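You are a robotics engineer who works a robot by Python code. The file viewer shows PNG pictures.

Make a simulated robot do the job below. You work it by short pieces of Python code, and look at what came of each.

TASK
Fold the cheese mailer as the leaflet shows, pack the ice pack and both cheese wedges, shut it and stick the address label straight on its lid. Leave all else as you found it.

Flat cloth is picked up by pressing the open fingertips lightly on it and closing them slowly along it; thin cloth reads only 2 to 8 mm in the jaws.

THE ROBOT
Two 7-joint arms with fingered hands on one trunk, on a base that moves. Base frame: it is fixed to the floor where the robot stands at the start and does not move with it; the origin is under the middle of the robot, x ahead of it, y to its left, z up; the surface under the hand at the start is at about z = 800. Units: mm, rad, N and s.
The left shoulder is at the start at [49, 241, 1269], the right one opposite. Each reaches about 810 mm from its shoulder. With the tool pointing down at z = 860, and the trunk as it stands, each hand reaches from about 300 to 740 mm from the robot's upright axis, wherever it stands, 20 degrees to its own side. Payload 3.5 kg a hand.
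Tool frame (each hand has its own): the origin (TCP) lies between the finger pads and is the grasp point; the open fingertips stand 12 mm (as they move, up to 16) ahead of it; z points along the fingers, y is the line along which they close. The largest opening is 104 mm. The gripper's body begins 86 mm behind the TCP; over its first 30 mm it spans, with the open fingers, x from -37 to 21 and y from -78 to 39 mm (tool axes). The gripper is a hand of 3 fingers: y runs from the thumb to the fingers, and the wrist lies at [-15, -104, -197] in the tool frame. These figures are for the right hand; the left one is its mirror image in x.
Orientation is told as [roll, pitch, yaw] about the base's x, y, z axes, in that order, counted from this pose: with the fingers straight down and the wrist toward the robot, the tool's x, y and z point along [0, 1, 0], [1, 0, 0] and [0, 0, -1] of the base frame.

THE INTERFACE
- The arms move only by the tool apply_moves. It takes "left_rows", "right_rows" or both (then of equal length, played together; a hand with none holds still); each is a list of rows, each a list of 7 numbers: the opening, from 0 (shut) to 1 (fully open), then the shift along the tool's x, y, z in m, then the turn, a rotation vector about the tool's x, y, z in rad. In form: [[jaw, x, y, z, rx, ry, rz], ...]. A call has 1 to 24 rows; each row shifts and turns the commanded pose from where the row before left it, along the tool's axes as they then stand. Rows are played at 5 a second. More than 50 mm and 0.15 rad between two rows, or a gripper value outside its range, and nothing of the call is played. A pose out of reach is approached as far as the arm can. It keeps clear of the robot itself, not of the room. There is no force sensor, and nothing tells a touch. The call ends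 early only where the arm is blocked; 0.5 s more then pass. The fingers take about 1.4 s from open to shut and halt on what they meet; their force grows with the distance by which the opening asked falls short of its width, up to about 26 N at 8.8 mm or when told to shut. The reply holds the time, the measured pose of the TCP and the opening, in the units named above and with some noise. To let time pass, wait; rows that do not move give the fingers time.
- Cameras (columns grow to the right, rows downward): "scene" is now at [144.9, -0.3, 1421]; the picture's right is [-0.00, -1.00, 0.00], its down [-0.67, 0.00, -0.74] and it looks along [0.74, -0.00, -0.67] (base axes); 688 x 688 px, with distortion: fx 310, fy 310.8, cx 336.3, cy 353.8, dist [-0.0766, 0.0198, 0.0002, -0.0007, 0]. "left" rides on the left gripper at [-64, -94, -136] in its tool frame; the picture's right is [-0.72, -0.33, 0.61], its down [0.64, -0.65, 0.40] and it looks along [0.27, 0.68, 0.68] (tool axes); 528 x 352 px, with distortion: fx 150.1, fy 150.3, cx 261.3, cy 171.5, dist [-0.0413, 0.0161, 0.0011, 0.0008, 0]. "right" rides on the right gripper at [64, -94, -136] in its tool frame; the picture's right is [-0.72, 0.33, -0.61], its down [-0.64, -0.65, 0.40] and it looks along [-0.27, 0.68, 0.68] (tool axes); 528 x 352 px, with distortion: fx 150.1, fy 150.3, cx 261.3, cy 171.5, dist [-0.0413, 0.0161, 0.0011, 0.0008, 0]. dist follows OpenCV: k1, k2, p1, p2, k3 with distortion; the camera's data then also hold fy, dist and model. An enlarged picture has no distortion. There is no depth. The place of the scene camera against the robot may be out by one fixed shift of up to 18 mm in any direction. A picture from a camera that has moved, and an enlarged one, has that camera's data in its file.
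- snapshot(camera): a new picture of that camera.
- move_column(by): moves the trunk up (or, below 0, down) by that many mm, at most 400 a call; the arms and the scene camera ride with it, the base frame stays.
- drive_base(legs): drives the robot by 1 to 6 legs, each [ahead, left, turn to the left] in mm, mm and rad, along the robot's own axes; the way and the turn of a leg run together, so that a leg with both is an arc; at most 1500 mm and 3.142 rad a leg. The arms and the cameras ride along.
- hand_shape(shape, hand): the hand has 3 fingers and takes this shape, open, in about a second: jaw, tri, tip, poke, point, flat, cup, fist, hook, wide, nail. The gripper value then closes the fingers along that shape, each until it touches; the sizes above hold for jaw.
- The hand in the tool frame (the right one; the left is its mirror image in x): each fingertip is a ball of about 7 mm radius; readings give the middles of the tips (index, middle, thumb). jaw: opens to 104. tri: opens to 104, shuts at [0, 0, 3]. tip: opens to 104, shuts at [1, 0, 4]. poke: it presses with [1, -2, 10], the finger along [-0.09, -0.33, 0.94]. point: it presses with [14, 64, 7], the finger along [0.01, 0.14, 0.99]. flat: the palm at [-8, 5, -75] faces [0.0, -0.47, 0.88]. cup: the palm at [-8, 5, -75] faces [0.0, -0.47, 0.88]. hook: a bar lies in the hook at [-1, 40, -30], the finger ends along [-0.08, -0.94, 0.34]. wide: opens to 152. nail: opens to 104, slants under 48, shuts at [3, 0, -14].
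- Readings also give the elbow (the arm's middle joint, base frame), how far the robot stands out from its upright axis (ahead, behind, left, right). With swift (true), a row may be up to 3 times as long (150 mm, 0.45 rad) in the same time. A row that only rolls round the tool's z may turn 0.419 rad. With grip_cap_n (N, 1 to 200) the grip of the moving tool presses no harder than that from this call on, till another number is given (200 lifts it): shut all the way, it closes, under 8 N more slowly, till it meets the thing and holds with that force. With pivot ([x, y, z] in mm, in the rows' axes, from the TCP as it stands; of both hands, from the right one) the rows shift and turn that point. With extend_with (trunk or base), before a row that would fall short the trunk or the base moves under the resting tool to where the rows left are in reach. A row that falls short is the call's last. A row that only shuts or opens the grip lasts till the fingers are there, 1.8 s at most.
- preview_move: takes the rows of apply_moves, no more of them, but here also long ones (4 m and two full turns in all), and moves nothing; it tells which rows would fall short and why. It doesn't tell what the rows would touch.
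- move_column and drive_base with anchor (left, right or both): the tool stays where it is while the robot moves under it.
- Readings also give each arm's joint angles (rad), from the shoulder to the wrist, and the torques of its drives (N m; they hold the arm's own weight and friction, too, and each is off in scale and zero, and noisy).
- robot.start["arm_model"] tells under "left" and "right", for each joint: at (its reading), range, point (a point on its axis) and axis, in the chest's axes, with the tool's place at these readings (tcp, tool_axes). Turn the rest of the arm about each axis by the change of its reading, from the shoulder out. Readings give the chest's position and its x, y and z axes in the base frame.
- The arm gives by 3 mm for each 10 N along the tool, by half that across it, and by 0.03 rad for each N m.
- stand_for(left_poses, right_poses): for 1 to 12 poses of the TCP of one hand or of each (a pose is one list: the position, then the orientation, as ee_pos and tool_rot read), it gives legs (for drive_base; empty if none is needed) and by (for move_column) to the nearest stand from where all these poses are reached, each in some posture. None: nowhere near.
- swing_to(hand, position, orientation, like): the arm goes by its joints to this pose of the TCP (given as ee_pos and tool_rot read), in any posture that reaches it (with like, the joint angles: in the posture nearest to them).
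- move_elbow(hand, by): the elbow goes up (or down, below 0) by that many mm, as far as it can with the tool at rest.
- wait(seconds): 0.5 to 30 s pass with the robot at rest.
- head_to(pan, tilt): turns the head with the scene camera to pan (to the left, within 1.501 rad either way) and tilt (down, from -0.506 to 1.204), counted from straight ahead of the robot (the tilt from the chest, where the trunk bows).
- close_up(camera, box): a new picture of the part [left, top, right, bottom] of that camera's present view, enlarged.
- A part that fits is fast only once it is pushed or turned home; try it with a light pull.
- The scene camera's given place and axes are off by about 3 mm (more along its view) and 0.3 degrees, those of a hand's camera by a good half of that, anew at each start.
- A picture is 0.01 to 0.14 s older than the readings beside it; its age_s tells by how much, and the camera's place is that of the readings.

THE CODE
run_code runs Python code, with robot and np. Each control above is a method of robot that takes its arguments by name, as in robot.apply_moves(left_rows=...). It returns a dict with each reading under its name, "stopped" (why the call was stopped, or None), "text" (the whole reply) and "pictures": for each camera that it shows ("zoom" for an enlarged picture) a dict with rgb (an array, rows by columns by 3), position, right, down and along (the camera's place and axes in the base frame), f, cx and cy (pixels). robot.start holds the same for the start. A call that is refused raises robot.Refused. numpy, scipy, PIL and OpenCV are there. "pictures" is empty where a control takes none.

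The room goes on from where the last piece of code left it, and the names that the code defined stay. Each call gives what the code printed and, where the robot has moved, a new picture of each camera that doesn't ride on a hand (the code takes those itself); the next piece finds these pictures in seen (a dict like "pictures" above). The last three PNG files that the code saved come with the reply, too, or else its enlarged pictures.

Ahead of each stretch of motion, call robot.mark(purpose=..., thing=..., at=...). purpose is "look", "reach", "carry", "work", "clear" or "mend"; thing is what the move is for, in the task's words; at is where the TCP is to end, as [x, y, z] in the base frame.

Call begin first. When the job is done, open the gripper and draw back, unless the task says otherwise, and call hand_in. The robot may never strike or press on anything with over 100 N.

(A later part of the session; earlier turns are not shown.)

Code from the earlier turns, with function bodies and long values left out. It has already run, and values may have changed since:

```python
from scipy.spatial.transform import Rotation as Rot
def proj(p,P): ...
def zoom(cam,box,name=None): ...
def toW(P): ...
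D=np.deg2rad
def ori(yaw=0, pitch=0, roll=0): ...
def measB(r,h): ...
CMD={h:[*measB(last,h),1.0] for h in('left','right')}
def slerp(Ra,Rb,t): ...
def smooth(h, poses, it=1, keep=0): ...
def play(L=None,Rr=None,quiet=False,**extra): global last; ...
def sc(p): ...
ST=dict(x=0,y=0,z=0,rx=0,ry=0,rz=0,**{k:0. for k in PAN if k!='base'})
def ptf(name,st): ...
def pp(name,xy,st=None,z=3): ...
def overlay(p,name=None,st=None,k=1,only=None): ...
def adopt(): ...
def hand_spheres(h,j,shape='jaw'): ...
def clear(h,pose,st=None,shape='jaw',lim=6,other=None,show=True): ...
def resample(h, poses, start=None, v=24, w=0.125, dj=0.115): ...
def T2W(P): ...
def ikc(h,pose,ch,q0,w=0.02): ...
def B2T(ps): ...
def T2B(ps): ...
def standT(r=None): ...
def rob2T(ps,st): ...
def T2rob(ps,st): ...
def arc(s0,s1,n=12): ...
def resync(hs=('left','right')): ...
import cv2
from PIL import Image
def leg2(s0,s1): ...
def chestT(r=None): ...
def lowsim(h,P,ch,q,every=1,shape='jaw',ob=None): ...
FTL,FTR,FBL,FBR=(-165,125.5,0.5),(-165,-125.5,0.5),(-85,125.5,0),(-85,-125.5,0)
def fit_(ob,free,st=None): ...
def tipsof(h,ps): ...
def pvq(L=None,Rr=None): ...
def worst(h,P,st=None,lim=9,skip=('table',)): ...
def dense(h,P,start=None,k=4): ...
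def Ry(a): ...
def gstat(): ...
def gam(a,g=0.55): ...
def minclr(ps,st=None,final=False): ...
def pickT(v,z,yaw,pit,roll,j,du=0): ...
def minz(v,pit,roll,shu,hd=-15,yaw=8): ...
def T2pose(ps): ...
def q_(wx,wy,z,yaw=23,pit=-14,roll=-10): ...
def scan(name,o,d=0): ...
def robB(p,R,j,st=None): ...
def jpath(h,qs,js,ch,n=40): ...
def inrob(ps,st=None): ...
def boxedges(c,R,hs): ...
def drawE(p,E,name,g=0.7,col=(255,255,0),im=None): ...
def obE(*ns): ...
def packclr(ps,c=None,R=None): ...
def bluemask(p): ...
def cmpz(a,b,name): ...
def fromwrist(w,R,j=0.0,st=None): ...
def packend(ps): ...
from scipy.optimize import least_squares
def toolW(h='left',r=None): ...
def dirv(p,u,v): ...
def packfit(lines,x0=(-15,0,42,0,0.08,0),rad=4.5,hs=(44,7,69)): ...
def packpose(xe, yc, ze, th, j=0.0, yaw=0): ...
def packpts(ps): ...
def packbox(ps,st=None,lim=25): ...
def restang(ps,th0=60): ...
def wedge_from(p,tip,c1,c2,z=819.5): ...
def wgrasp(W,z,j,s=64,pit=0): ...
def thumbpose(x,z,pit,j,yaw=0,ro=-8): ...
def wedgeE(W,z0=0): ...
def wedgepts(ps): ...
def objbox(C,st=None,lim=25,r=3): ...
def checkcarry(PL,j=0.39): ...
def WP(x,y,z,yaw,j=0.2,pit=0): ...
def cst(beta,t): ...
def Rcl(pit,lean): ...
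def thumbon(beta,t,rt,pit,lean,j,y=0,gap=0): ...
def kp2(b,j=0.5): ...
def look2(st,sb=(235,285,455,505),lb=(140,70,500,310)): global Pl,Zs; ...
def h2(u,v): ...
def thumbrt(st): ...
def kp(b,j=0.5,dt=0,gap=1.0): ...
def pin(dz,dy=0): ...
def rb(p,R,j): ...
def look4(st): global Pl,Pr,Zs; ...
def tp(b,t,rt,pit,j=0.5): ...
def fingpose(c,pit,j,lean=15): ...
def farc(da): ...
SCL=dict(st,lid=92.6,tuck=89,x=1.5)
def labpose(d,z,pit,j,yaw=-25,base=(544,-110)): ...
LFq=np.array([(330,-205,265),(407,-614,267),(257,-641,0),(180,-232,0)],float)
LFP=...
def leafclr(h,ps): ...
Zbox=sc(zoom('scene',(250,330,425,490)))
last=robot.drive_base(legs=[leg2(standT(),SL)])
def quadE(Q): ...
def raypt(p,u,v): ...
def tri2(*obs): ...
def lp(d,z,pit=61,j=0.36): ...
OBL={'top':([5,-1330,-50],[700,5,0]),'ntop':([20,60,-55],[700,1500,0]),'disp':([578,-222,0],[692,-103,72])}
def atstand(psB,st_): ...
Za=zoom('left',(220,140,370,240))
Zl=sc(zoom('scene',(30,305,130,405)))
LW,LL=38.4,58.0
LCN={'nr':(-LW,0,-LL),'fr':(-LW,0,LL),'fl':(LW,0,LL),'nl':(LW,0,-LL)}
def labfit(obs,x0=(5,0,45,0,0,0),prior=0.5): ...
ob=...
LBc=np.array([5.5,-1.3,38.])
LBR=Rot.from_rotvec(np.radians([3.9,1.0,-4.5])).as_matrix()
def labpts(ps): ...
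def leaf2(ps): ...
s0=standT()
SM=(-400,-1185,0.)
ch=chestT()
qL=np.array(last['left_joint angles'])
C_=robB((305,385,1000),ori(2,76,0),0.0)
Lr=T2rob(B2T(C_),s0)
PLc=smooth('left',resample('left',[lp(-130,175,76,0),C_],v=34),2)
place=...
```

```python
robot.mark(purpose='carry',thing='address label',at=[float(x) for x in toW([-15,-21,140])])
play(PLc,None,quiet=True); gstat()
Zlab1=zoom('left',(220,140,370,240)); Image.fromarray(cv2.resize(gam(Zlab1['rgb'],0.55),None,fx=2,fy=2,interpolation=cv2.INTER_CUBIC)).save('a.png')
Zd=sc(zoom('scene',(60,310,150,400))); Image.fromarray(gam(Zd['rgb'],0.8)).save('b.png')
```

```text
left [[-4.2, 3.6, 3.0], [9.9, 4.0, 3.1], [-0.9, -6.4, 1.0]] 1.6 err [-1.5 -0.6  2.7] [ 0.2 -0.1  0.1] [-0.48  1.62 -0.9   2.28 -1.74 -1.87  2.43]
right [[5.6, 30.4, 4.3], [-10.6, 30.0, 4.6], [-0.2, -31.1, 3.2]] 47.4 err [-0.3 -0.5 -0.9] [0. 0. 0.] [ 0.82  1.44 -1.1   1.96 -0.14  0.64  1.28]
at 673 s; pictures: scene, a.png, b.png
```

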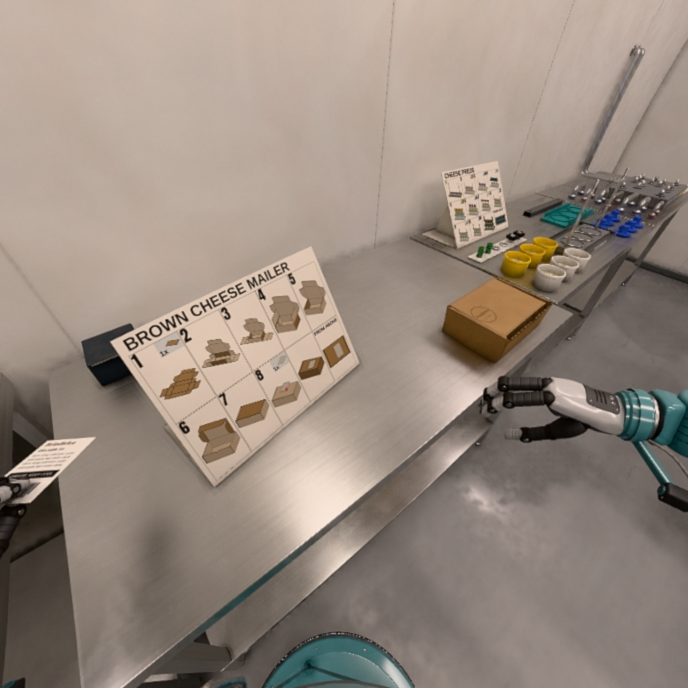

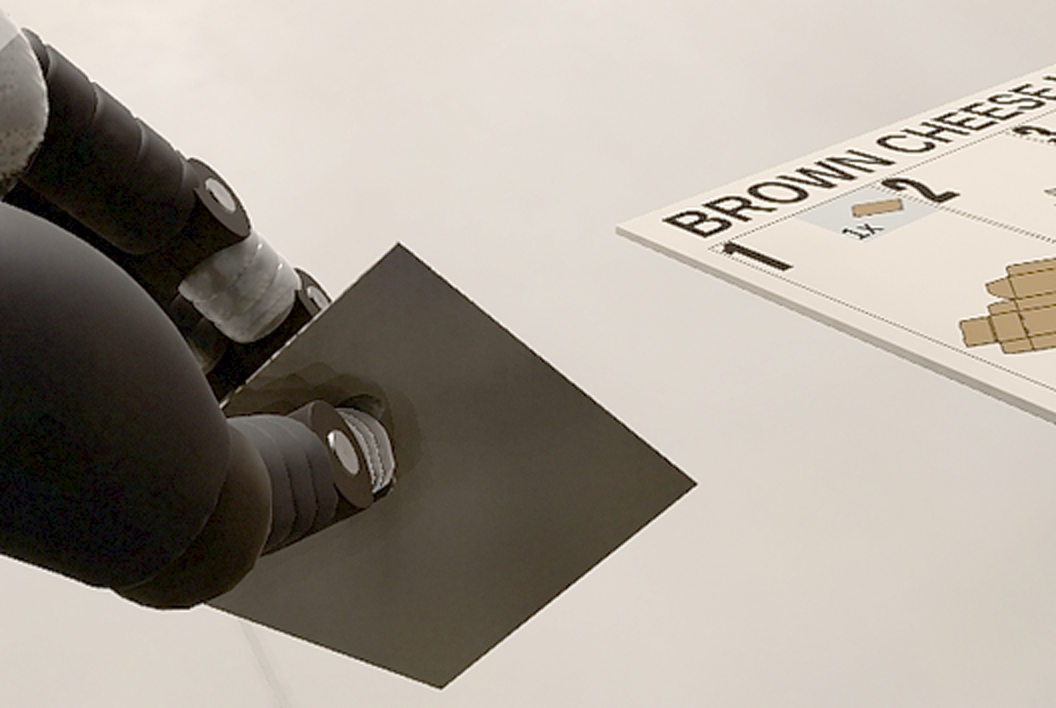

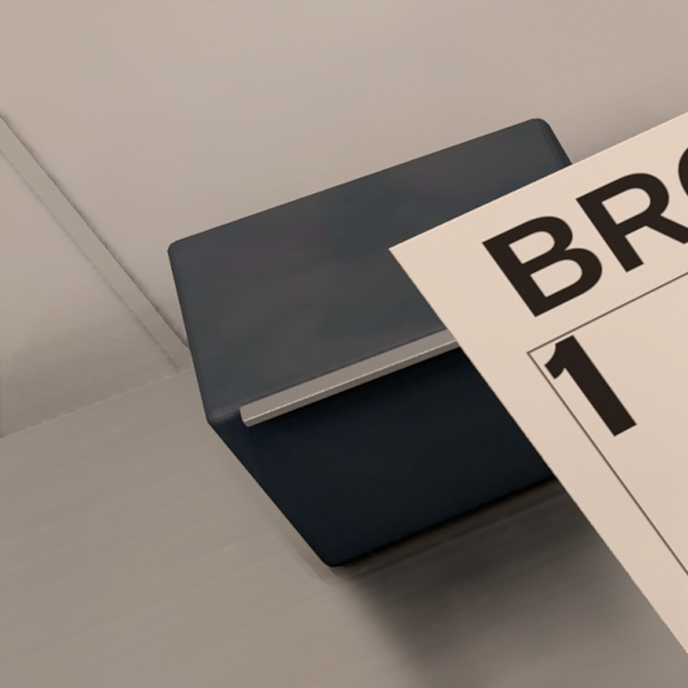

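```python
last=robot.drive_base(legs=[leg2(standT(),SM)]); print(last['stopped'],np.round(standT(),1)); resync(); gstat(); print(np.round(CMD['left'][0]))
Zlab2=zoom('left',(220,140,370,240)); Image.fromarray(cv2.resize(gam(Zlab2['rgb'],0.55),None,fx=2,fy=2,interpolation=cv2.INTER_CUBIC)).save('a.png')
Zs=sc(zoom('scene',(175,335,350,495))); Image.fromarray(gam(Zs['rgb'],0.75)).save('b.png')
```

```text
None [ -396.1 -1180.5    -0.2]
left [[-4.2, 3.6, 3.0], [9.9, 4.0, 3.1], [-0.9, -6.4, 1.0]] 1.6 err [0. 0. 0.] [0. 0. 0.] [-0.48  1.62 -0.9   2.28 -1.74 -1.87  2.43]
right [[5.6, 30.4, 4.3], [-10.6, 30.0, 4.6], [-0.2, -31.1, 3.2]] 47.4 err [0. 0. 0.] [0. 0. 0.] [ 0.82  1.44 -1.1   1.96 -0.14  0.64  1.28]
[-218.  255.  201.]
at 678 s; pictures: scene, a.png, b.png
```

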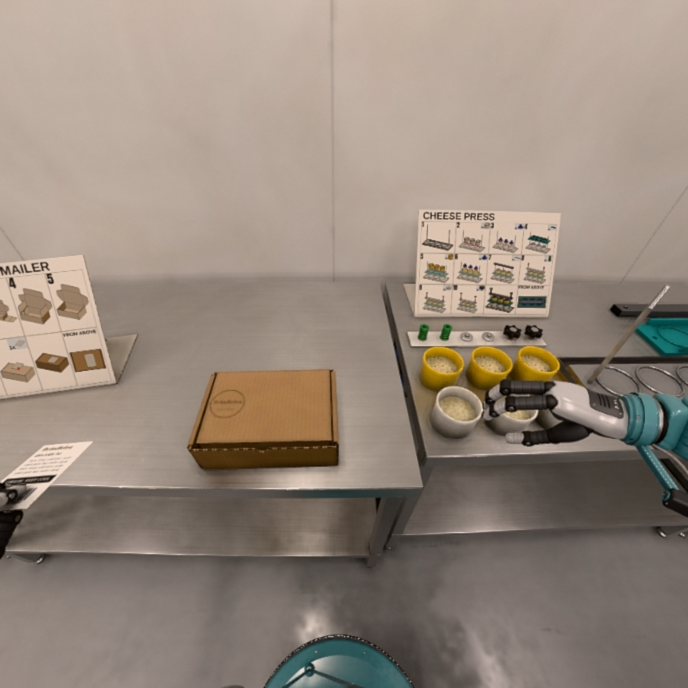

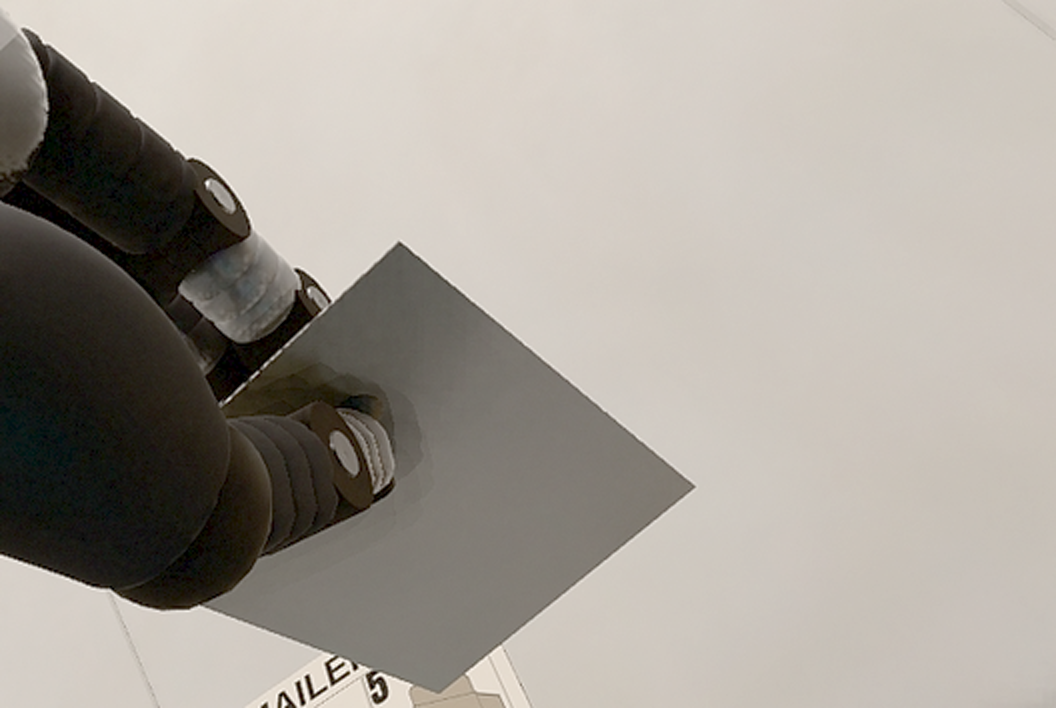

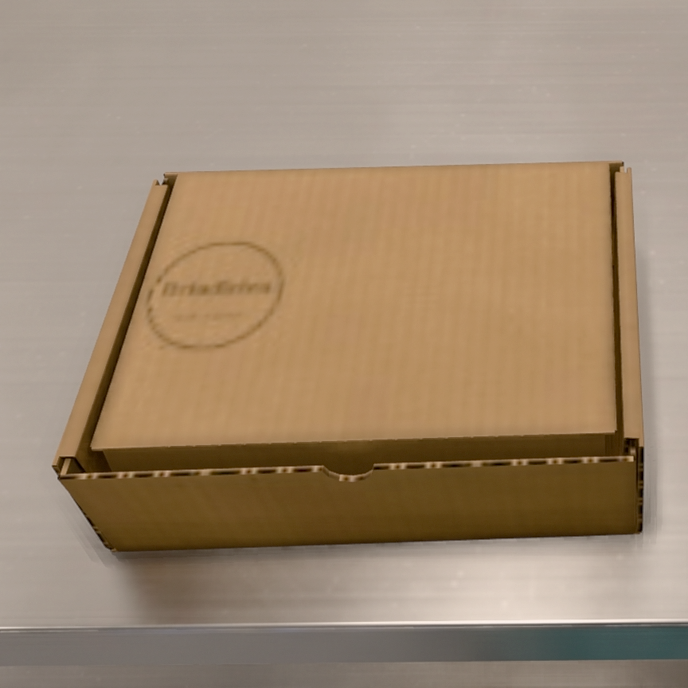

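```python
ob=[((Zs,60,478),'front',FTL),((Zs,634,459),'front',FTR),((Zs,117,551),'front',FBL),((Zs,636,533),'front',FBR),((Zs,91,448),'lid',(331,117,0)),((Zs,615,431),'lid',(331,-117,0)),((Zs,165,174),'back',(167,126,0)),((Zs,624,162),'back',(167,-126,0)),((Zs,347,480),'front',(-154,0,1.5)),
    ((Zbox,50,462),'front',FTL),((Zbox,613,446),'front',FTR),((Zbox,75,540),'front',FBL),((Zbox,591,524),'front',FBR),((Zbox,72,436),'lid',(331,117,0)),((Zbox,588,421),'lid',(331,-117,0)),((Zbox,96,170),'back',(167,126,0)),((Zbox,549,159),'back',(167,-126,0))]
S1=dict(SCL); fit_(ob[:9],['x','y','rz','lid','front'],S1); S2_=dict(SCL); fit_(ob[9:],['x','y','rz','lid','front'],S2_)
print('lid corners',np.round(pp('lid',[(167,117,0),(167,-117,0),(331,-117,0),(331,117,0)],S1),1).tolist())
Zp=sc(zoom('scene',(28,325,118,390))); Image.fromarray(gam(Zp['rgb'],0.9)).save('a.png')
# rectify the last two leaflet panels
A,B_,Cc,Dd=[T2W(x) for x in LFq]; e1=(B_-A)/np.linalg.norm(B_-A); e2=(Dd-A); e2-=e1*(e2@e1); e2/=np.linalg.norm(e2)
gx,gy=np.meshgrid(np.arange(240,425,0.2),np.arange(165,305,0.2)); Wp=A+gx[...,None]*e1+gy[...,None]*e2; uv=proj(Zp,Wp.reshape(-1,3)).reshape(*gx.shape,2).astype(np.float32)
Image.fromarray(cv2.remap(Zp['rgb'],uv[...,0],uv[...,1],cv2.INTER_CUBIC)).save('b.png')
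```

```text
{'x': 2.4, 'y': -0.5, 'rz': -0.3, 'lid': 95.1, 'front': 85.8} res [1.   0.7  0.87 1.53 0.27 0.23 1.96 1.24 2.5 ]
{'x': 1.9, 'y': -0.5, 'rz': -0.3, 'lid': 95.1, 'front': 86.8} res [0.54 0.68 1.52 2.21 0.8  0.1  1.48 1.29]
lid corners [[91.8, 115.9, 87.0], [90.4, -118.1, 87.0], [-73.5, -117.1, 80.0], [-72.1, 116.9, 80.0]]
at 678 s; pictures: a.png, b.png
```

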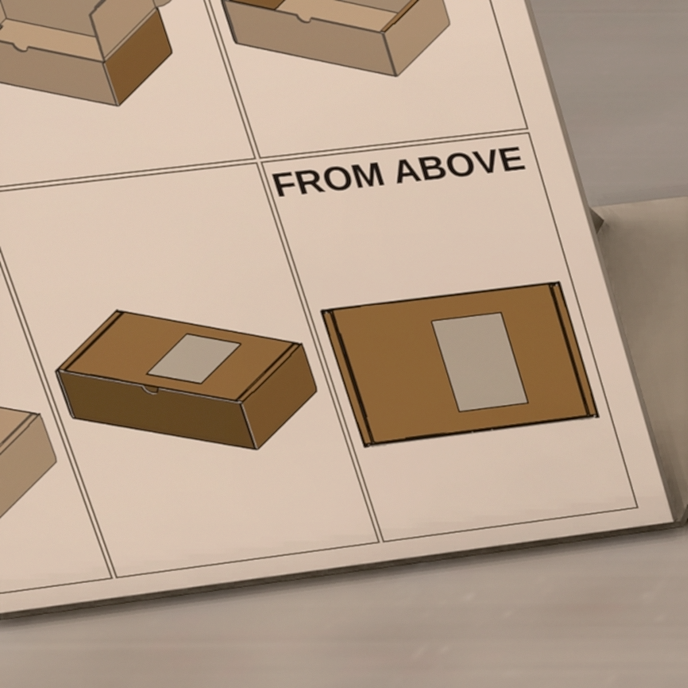

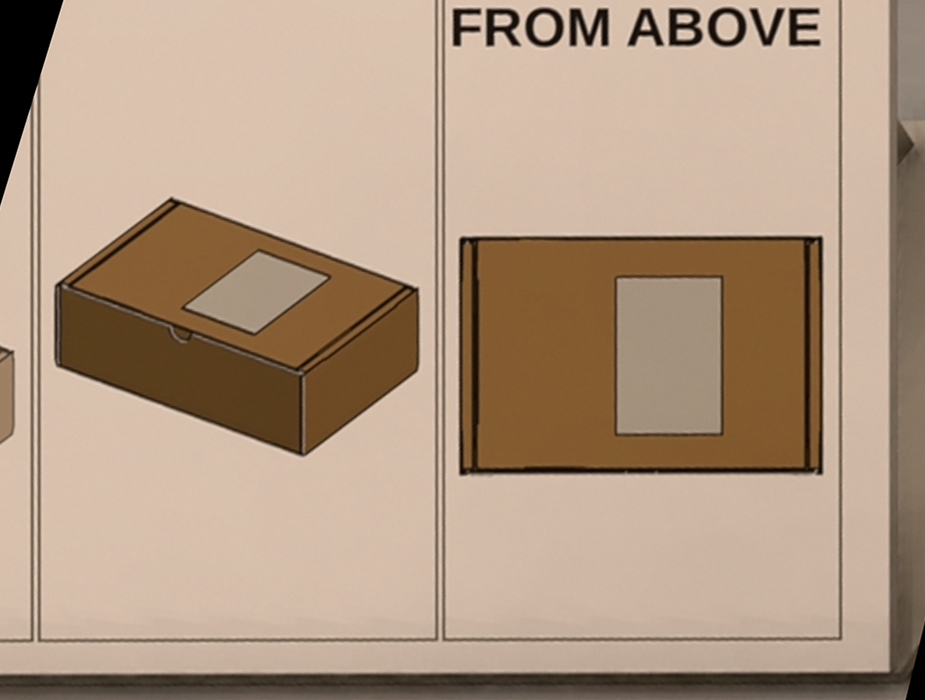

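```python
zz=S1['z']; ST.update({k:float(v) for k,v in S1.items()}); adopt(); ST['z']=zz; ST['tuck']=84
ob=[((Zlab2,*h2(399,241)),'nr',1),((Zlab2,*h2(695,487)),'fr',1),((Zlab2,*h2(443,694)),'fl',1)]
c_,R_=labfit(ob,x0=(5,-2,37,0.07,0.02,-0.07)); LBc=c_+np.array([0,0.7,2.0]); LBR=R_
FE=pp('lid',[(192,-20,0)],ST); print('far edge target',np.round(FE,1))
def labplace(th,dz=0,dx=0,dy=0,yaw=0,j=0.0):
    Rl=ori(yaw,90-th,0); c=FE+np.array([dx,dy,dz])-Rl@np.array([0,0,LL]); R=Rl@LBR.T; return [c-R@LBc,R,j]
HV=labplace(34,dz=22,dx=-4)
way=[[np.array([-140,120,205.]),slerp(CMD['left'][1],HV[1],0.4),0.0],labplace(30,dz=55,dx=-30,dy=20),HV]
PL=smooth('left',resample('left',way,v=32),2); print(len(PL),pvq(PL+[labplace(36,0.5)],None),worst('left',dense('left',PL+[labplace(36,0.5)]),ST,lim=25),np.round(min(labpts(x)[:,2].min() for x in PL)))
robot.mark(purpose='carry',thing='address label',at=[float(x) for x in toW(labplace(36,0.5)[0])])
play(PL,None)
Zs=sc(zoom('scene',(175,335,350,495))); q=dict(Zs); q['rgb']=gam(Zs['rgb'],0.8); overlay(q,'b.png',only=('lid','front'))
Zh=zoom('left',(200,110,440,270)); q=dict(Zh); q['rgb']=gam(Zh['rgb'],0.6); overlay(q,'a.png',k=2,only=('lid','front'))
Pr=robot.snapshot(camera='right')['pictures']['right']; q=dict(Pr); q['rgb']=gam(Pr['rgb'],0.8); overlay(q,'c.png',k=2,only=('lid','front'))
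```

```text
[ 7.2 -3.4 37.1] [ 4.6  1.2 -5. ] [0.3 0.8 0.7] -0.5
far edge target [ 63.7 -20.   85.9]
12 every row is in reach {} 108.0
left tcp [-19.55 -27.55 161.4 ] err [ 2.05 -1.06 -0.03] rot err deg [-0.05 -0.01  0.07] gap 1.7 q [ 0.33  0.49 -0.91  2.09 -1.11 -0.98  1.33]
right tcp [-127.93 -362.13  184.2 ] err [-0.82  0.12  0.5 ] rot err deg [-0.  0. -0.] gap 47.4 q [ 0.82  1.44 -1.1   1.96 -0.14  0.64  1.28]
at 681 s; pictures: scene, b.png, a.png, c.png
```

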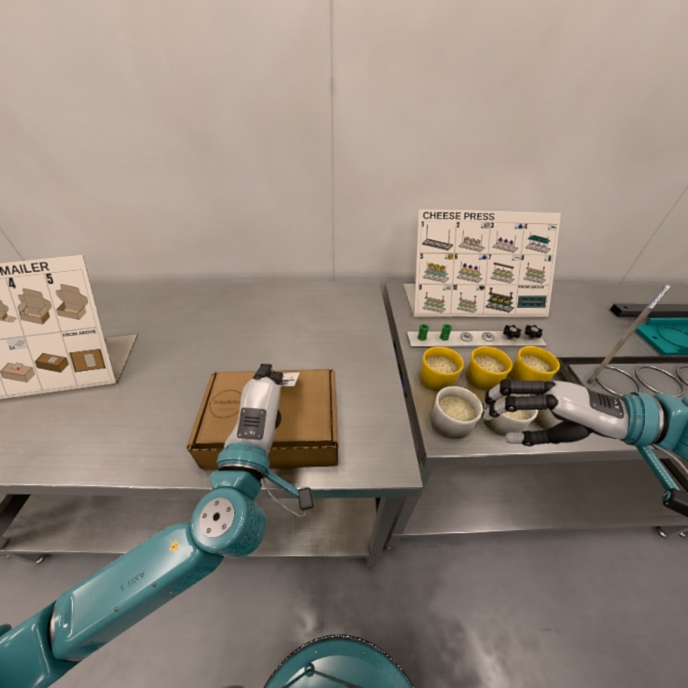

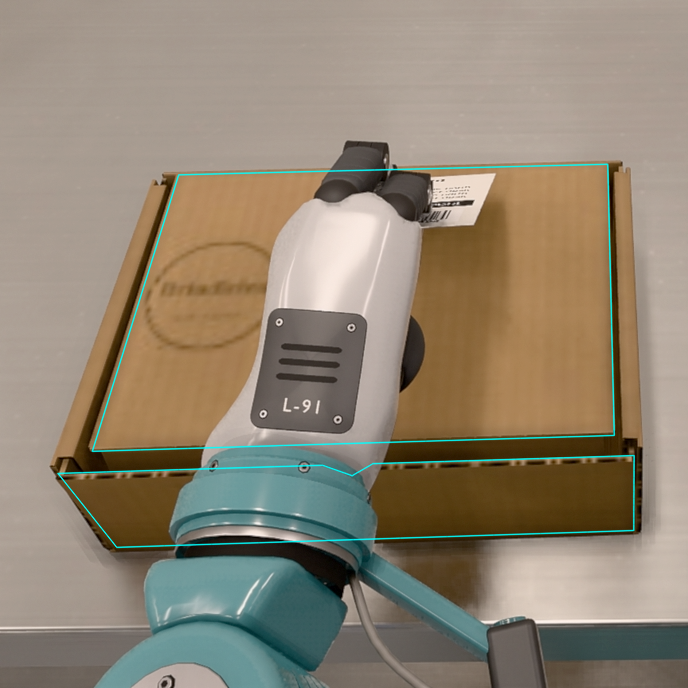

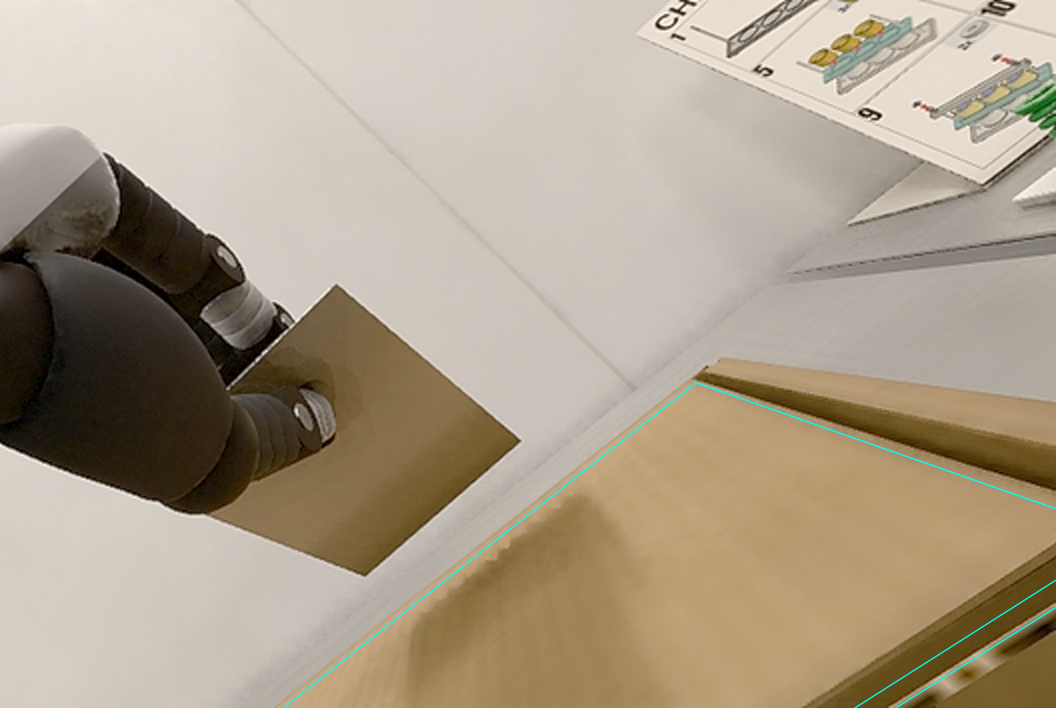

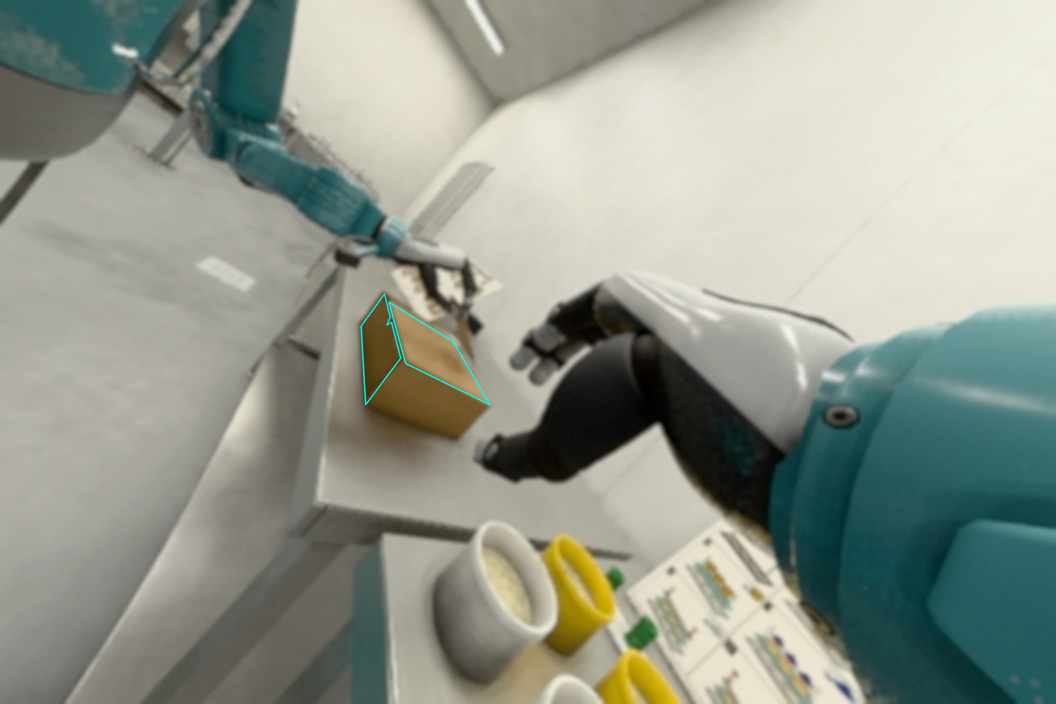

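```python
Zs2=sc(zoom('scene',(255,355,315,415))); Image.fromarray(gam(Zs2['rgb'],0.9)).save('b.png')
Zr2=zoom('right',(180,135,270,215)); Image.fromarray(cv2.resize(gam(Zr2['rgb'],0.7),None,fx=2,fy=2,interpolation=cv2.INTER_CUBIC)).save('c.png')
Zh2=zoom('left',(230,130,520,323)); Image.fromarray(cv2.resize(gam(Zh2['rgb'],0.7),None,fx=2,fy=2,interpolation=cv2.INTER_CUBIC)).save('a.png')
```

```text
at 681 s; pictures: b.png, c.png, a.png
```

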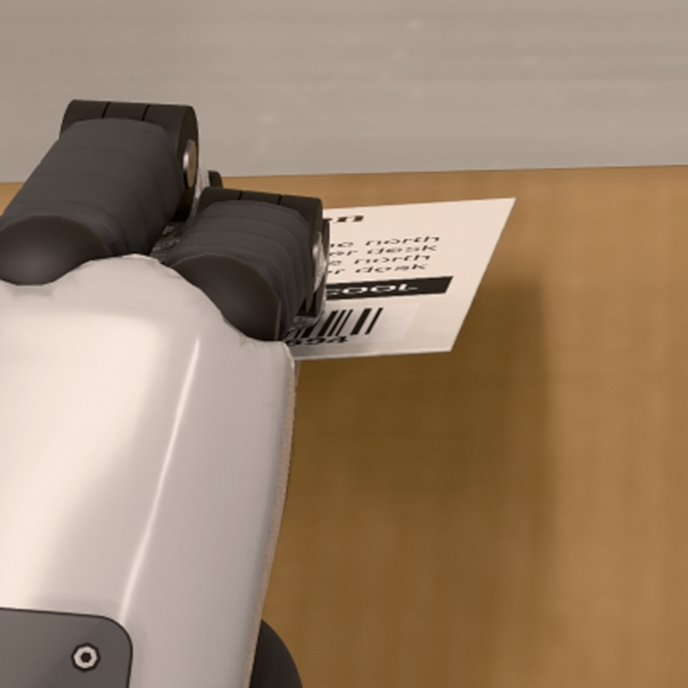

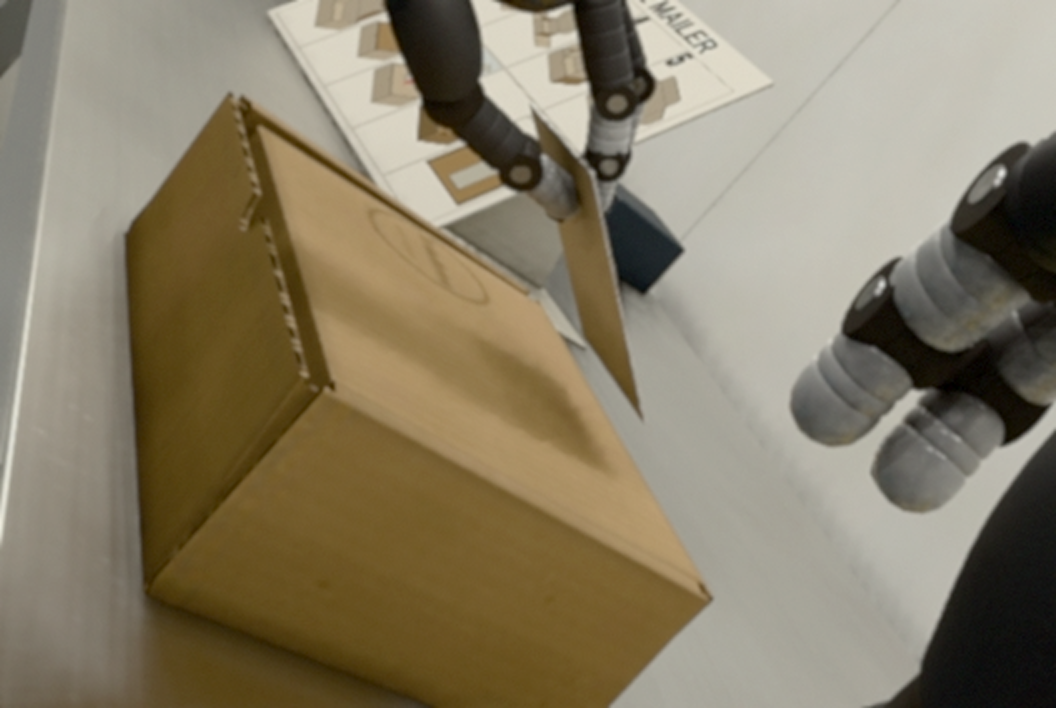

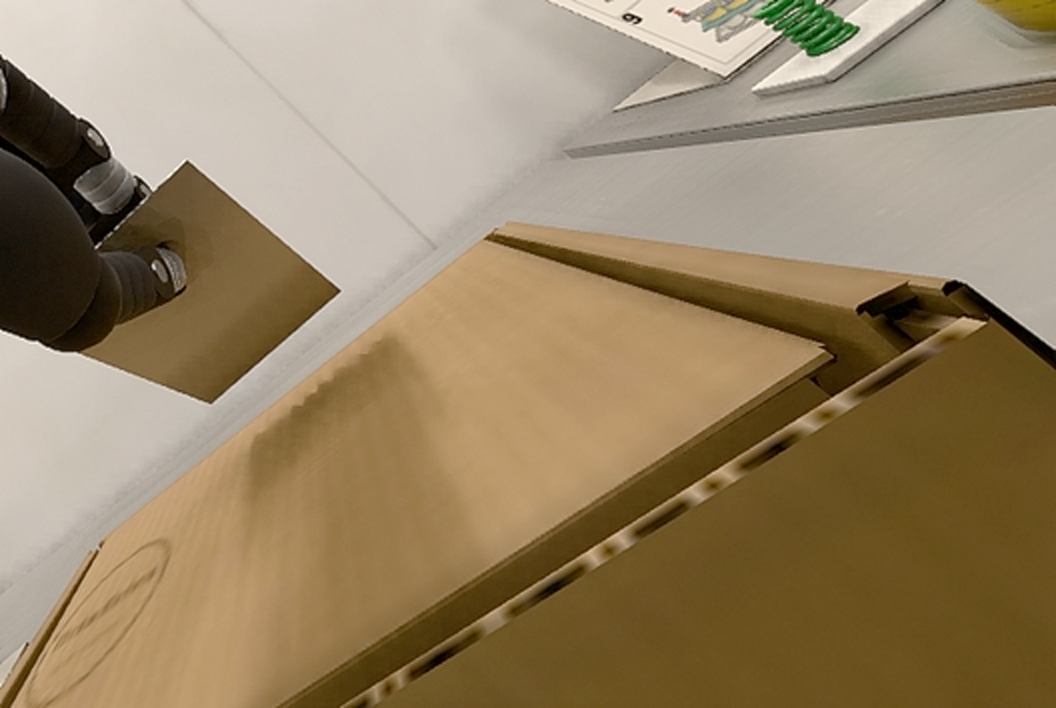

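```python
obb=[((Zh2,*h2(484,239)),'lid',(167,-117,0)),((Zh2,*h2(822,345)),'lid',(331,-117,0)),((Zh2,*h2(104,543)),'lid',(167,117,0)),((Zh2,*h2(985,321)),'front',FTR),
     ((Zr2,*h2(304,377)),'front',FTR),((Zr2,*h2(231,95)),'front',FTL),((Zr2,*h2(147,592)),'front',FBR),((Zr2,*h2(128,233)),'front',FBL),((Zr2,*h2(259,126)),'lid',(331,117,0)),((Zr2,*h2(527,294)),'lid',(167,117,0)),((Zr2,*h2(703,587)),'back',(167,-126,0))]
Sa=dict(ST); fit_(obb[:4],['x','y','z','rz'],Sa); Sb=dict(ST); fit_(obb[4:],['x','y','z','rz'],Sb)
Sc=dict(ST); fit_(obb+ob[:0]+[((Zs,60,476),'front',FTL),((Zs,634,458),'front',FTR),((Zs,91,448),'lid',(331,117,0)),((Zs,615,431),'lid',(331,-117,0)),((Zs,165,174),'back',(167,126,0)),((Zs,624,162),'back',(167,-126,0))],['x','y','z','rz','lid','back','front'],Sc)
obl=[((Zh2,*h2(187,160)),'nr',1),((Zh2,*h2(340,291)),'fr',1),((Zh2,*h2(212,404)),'fl',1),
     ((Zr2,*h2(531,106)),'nl',.6),((Zr2,*h2(591,172)),'nr',.6),((Zr2,*h2(642,419)),'fr',.6),((Zr2,*h2(585,335)),'fl',.4),((Zs2,516,198),'fr',.5),((Zs2,451,351),'nr',.5)]
c_,R_=labfit(obl,x0=(7,-2,38,0.08,0.02,-0.08))
pm,Rm=measB(last,'left'); cs={k:pm+Rm@(c_+R_@np.array(v)) for k,v in LCN.items()}
for S_ in (Sa,Sc):
    Rl,tl=ptf('lid',S_); print({k:np.round((v-tl)@Rl,1).tolist() for k,v in cs.items()})
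```

```text
{'x': -1.7, 'y': 0.5, 'z': 1.3, 'rz': 1.1} res [2.5  1.37 1.67 1.24]
{'x': 2.9, 'y': 14.9, 'z': -0.6, 'rz': 1.4} res [1.19 2.75 4.88 3.14 2.47 4.13 1.41]
{'x': 0.1, 'y': 0.2, 'z': 3.1, 'rz': 0.3, 'lid': 90.4, 'back': 91.1, 'front': 85.7} res [1.44 1.6  2.7  0.9  1.43 1.16 1.26 3.14 2.83 6.81 4.02 2.17 0.22 4.   2.09 4.5  1.41]
[ 7.3 -2.  36.2] [ 5.9  1.7 -6.6] [0.4 0.8 0.9 1.7 0.6 2.4 0.7 0.4 0.4] -1.6
{'nr': [286.1, -59.7, -95.6], 'fr': [194.4, -60.4, -24.6], 'fl': [194.8, 16.4, -23.2], 'nl': [286.6, 17.1, -94.1]}
{'nr': [283.6, -59.9, -91.4], 'fr': [190.6, -59.4, -22.2], 'fl': [192.0, 17.4, -20.8], 'nl': [285.1, 16.9, -90.1]}
at 681 s; pictures: none, as the robot has not moved
```

```python
Rl,tl=ptf('lid',Sa); Rl2,tl2=ptf('lid',Sc)
ex=(Rl[:,0]+Rl2[:,0])/2; ey=(Rl[:,1]+Rl2[:,1])/2; up=-(Rl[:,2]+Rl2[:,2])/2   # ex points to the front
fe=(cs['fr']+cs['fl'])/2; corr=ex*(-1.0)+ey*1.5+up*(-22.0); FE2=fe+corr; print(np.round(corr,1),np.round(FE2,1))
c0=CMD['left']; DN=[c0[0]+corr,c0[1],0.0]; err=pm-c0[0]
def labrest(ps):
    S_,N_=hand_spheres('left',ps[2]); C=S_[:,:3]@ps[1].T+ps[0]+err; T_=np.isin(N_,['thumb','ttip']); s=(C-FE2)@ex; h=(C-FE2)@up
    for th in np.arange(50,-0.1,-0.25):
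        d=np.array([np.cos(D(th)),np.sin(D(th))]); a=np.clip(s*d[0]+h*d[1],0,116); v=np.c_[a*d[0]-s,a*d[1]-h]; dist=np.linalg.norm(v,axis=1)-S_[:,3]
        if dist[T_].min()<0:
            k=np.where(T_)[0][dist[T_].argmin()]; return th,'at',round(a[k]),'normal',round(np.degrees(np.arctan2(-v[k,0],v[k,1]))),'fingers',round(dist[~T_].min())
    return 0,
t0=tipsof('left',DN)[2]; print('thumb s,h',(t0+err-FE2)@ex,(t0+err-FE2)@up, 'pitch',np.degrees(np.arcsin(c0[1][2,1])))
def tpose(s,h,dp,j):
    R=Rot.from_rotvec(D(dp)*np.array([0,1,0.])).as_matrix()@c0[1]; c=FE2-err+ex*s+up*h+ey*((t0+err-FE2)@ey); return [c-R@np.array([0,-(7.5+51.5*j),2.5]),R,j]
REL=[tpose(*a) for a in [(83,46,0,0.14),(88,39,3,0.26),(94,32,8,0.36),(101,25,13,0.42),(107,19.5,17,0.45),(112,15.5,20,0.45),(117,13,22,0.45),(122,12,23,0.45),(128,13,24,0.45),(134,19,25,0.45)]]
for ps in REL: print(np.round(ps[0]),labrest(ps),clear('left',ps,ST,lim=10,show=False))
print(pvq([DN]+REL,None))
```

```text
[  1.7   1.5 -22. ] [ 60.5 -18.9  87. ]
thumb s,h 78.4336134691461 46.89222363987459 pitch 60.31121938689321
[-21. -26. 144.] (np.float64(33.25), 'at', 95, 'normal', 33, 'fingers', 15) {}
[-22. -26. 142.] (np.float64(29.5), 'at', 116, 'normal', 31, 'fingers', 24) {}
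[-23. -27. 138.] (np.float64(26.0), 'at', 116, 'normal', 43, 'fingers', 30) {}
[-26. -27. 132.] (np.float64(21.75), 'at', 116, 'normal', 66, 'fingers', 32) {}
[-29. -27. 126.] (np.float64(17.75), 'at', 116, 'normal', 58, 'fingers', 31) {}
[-32. -27. 121.] (np.float64(14.25), 'at', 116, 'normal', 52, 'fingers', 28) {}
[-37. -27. 117.] (np.float64(10.5), 'at', 116, 'normal', 59, 'fingers', 28) {'ttip-lid': 8.0}
[-41. -27. 116.] (np.float64(7.0), 'at', 116, 'normal', 73, 'fingers', 31) {'ttip-lid': 7.1}
[-47. -28. 116.] (0,) {'ttip-lid': 8.1}
[-53. -28. 121.] (0,) {}
every row is in reach
at 681 s; pictures: scene
```

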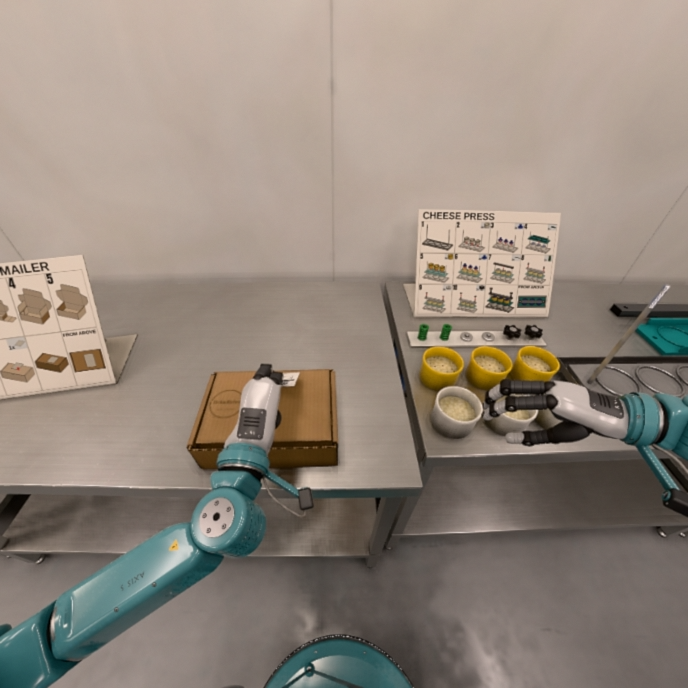

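```python
PL=[[c0[0]+corr*f,c0[1],0.0] for f in (0.4,0.75,0.93,1.0)]
play(PL,None,quiet=True); gstat()
Zr2=zoom('right',(200,145,255,195)); Image.fromarray(cv2.resize(gam(Zr2['rgb'],0.7),None,fx=2,fy=2,interpolation=cv2.INTER_CUBIC)).save('c.png')
Zh2=zoom('left',(230,130,520,323)); Image.fromarray(cv2.resize(gam(Zh2['rgb'],0.7),None,fx=2,fy=2,interpolation=cv2.INTER_CUBIC)).save('a.png')
Zs2=sc(zoom('scene',(255,355,315,415))); Image.fromarray(gam(Zs2['rgb'],0.9)).save('b.png')
```

```text
left [[-4.2, 3.6, 3.0], [9.5, 2.6, 2.4], [-0.4, -5.8, 1.0]] 0.9 err [4.1 0.6 1.3] [-0.1 -0.   0.1] [ 0.31  0.48 -0.91  2.02 -1.18 -0.95  1.42]
right [[5.6, 30.4, 4.3], [-10.6, 30.0, 4.6], [-0.2, -31.1, 3.2]] 47.4 err [-0.8  0.1  0.4] [-0.  0. -0.] [ 0.82  1.44 -1.1   1.96 -0.14  0.64  1.28]
at 683 s; pictures: scene, c.png, a.png, b.png
```

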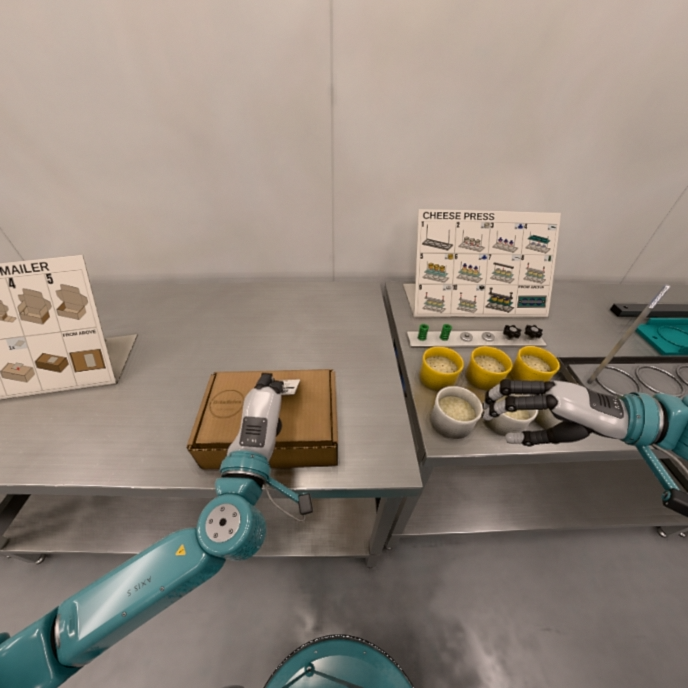

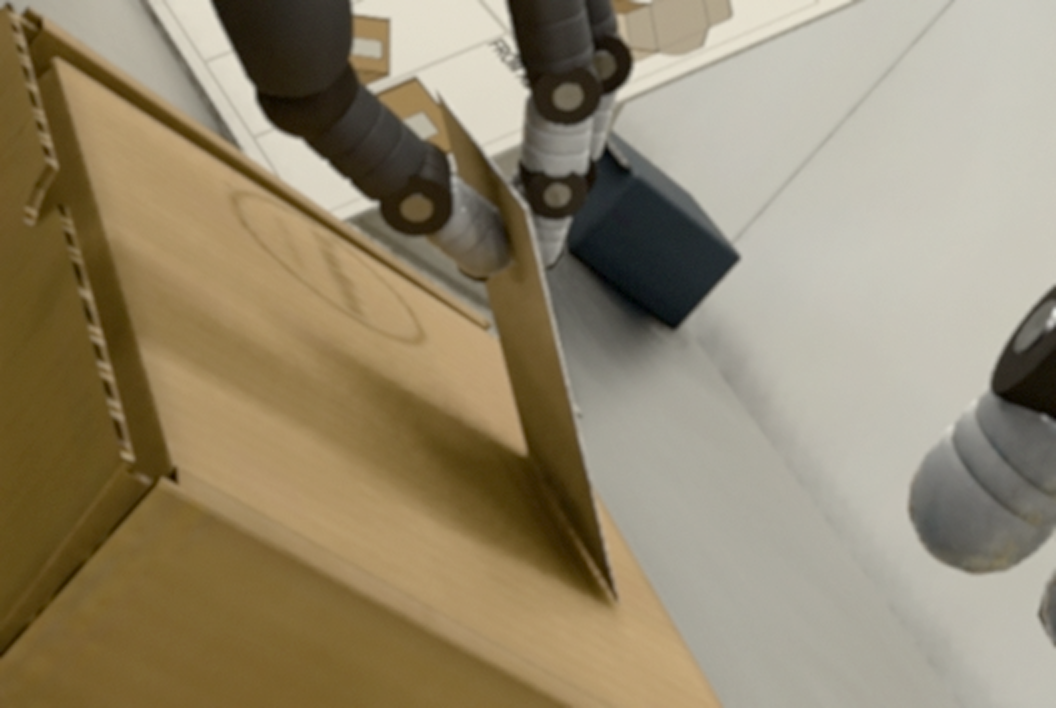

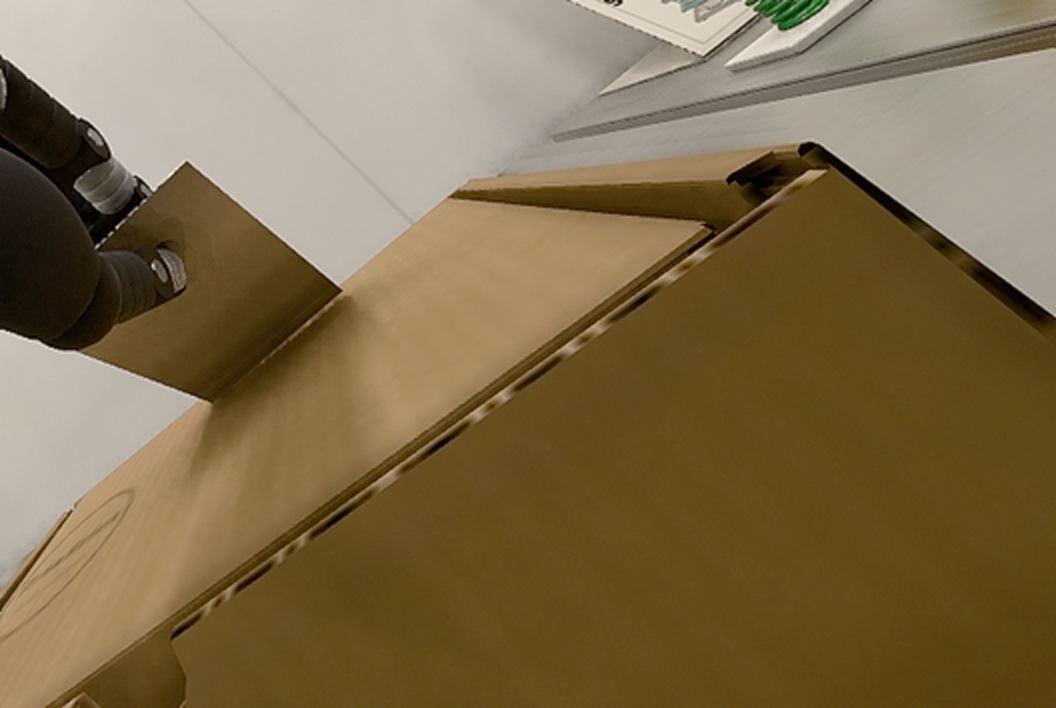

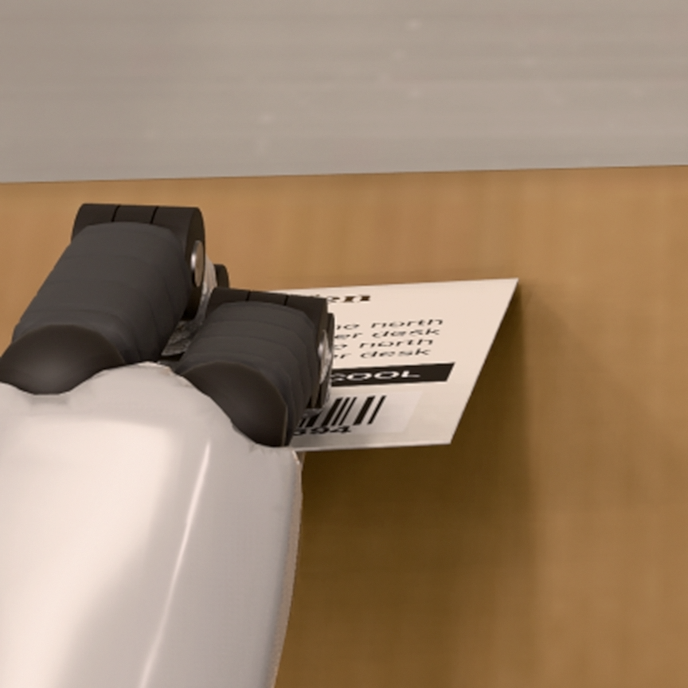

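```python
import inspect
print(len(REL))
for p in REL: print(np.round(p[0],1), round(p[2],2))
print(CMD['left'][0], CMD['left'][2])
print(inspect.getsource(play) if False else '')
z=zoom('scene',(175,335,350,495))
```

```text
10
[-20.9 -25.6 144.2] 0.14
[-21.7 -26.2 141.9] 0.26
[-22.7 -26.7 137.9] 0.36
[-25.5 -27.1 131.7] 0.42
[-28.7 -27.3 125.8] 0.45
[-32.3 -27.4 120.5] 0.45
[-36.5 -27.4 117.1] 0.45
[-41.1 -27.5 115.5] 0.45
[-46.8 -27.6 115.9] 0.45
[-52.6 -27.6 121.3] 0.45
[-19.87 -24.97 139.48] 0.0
at 683 s; pictures: 2088_zoom.png
```

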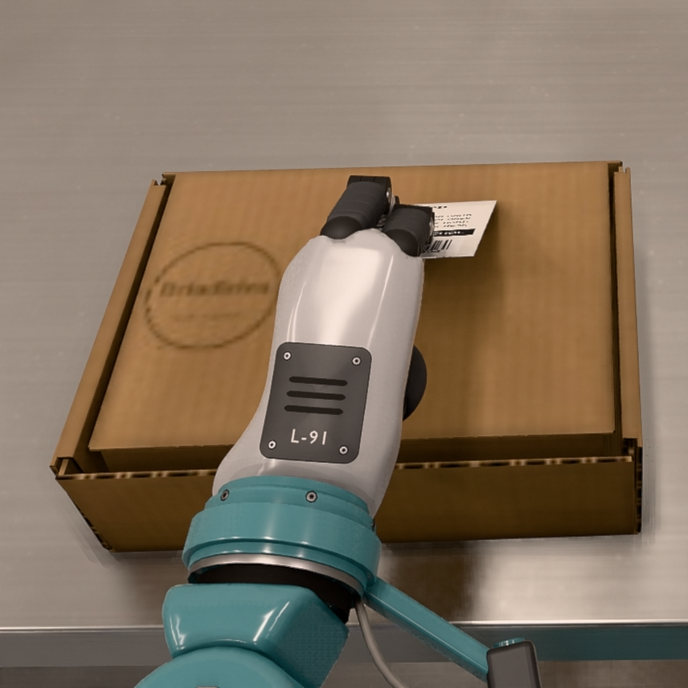

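```python
robot.mark(purpose='carry',thing='address label',at=[float(v) for v in toW(REL[-1][0])])
r=play(REL,None)
print(r['stopped'] if r else None)
z=zoom('scene',(175,335,350,495))
s=robot.snapshot(camera='left')
from PIL import Image
Image.fromarray(s['pictures']['left']['rgb']).resize((1056,704),Image.LANCZOS).save('l.png')
Image.fromarray(z['rgb'] if 'rgb' in z else z['pictures']['zoom']['rgb']).save('z.png')
```

```text
left tcp [-52.49 -27.55 122.6 ] err [0.13 0.09 1.3 ] rot err deg [ 0.05  0.24 -0.19] gap 46.1 q [ 0.37  0.48 -0.87  2.25 -0.52 -1.25  0.96]
right tcp [-127.83 -362.17  184.  ] err [-0.72  0.09  0.3 ] rot err deg [-0.  0. -0.] gap 47.4 q [ 0.82  1.44 -1.1   1.96 -0.14  0.64  1.28]
None
at 685 s; pictures: scene, l.png, z.png
```

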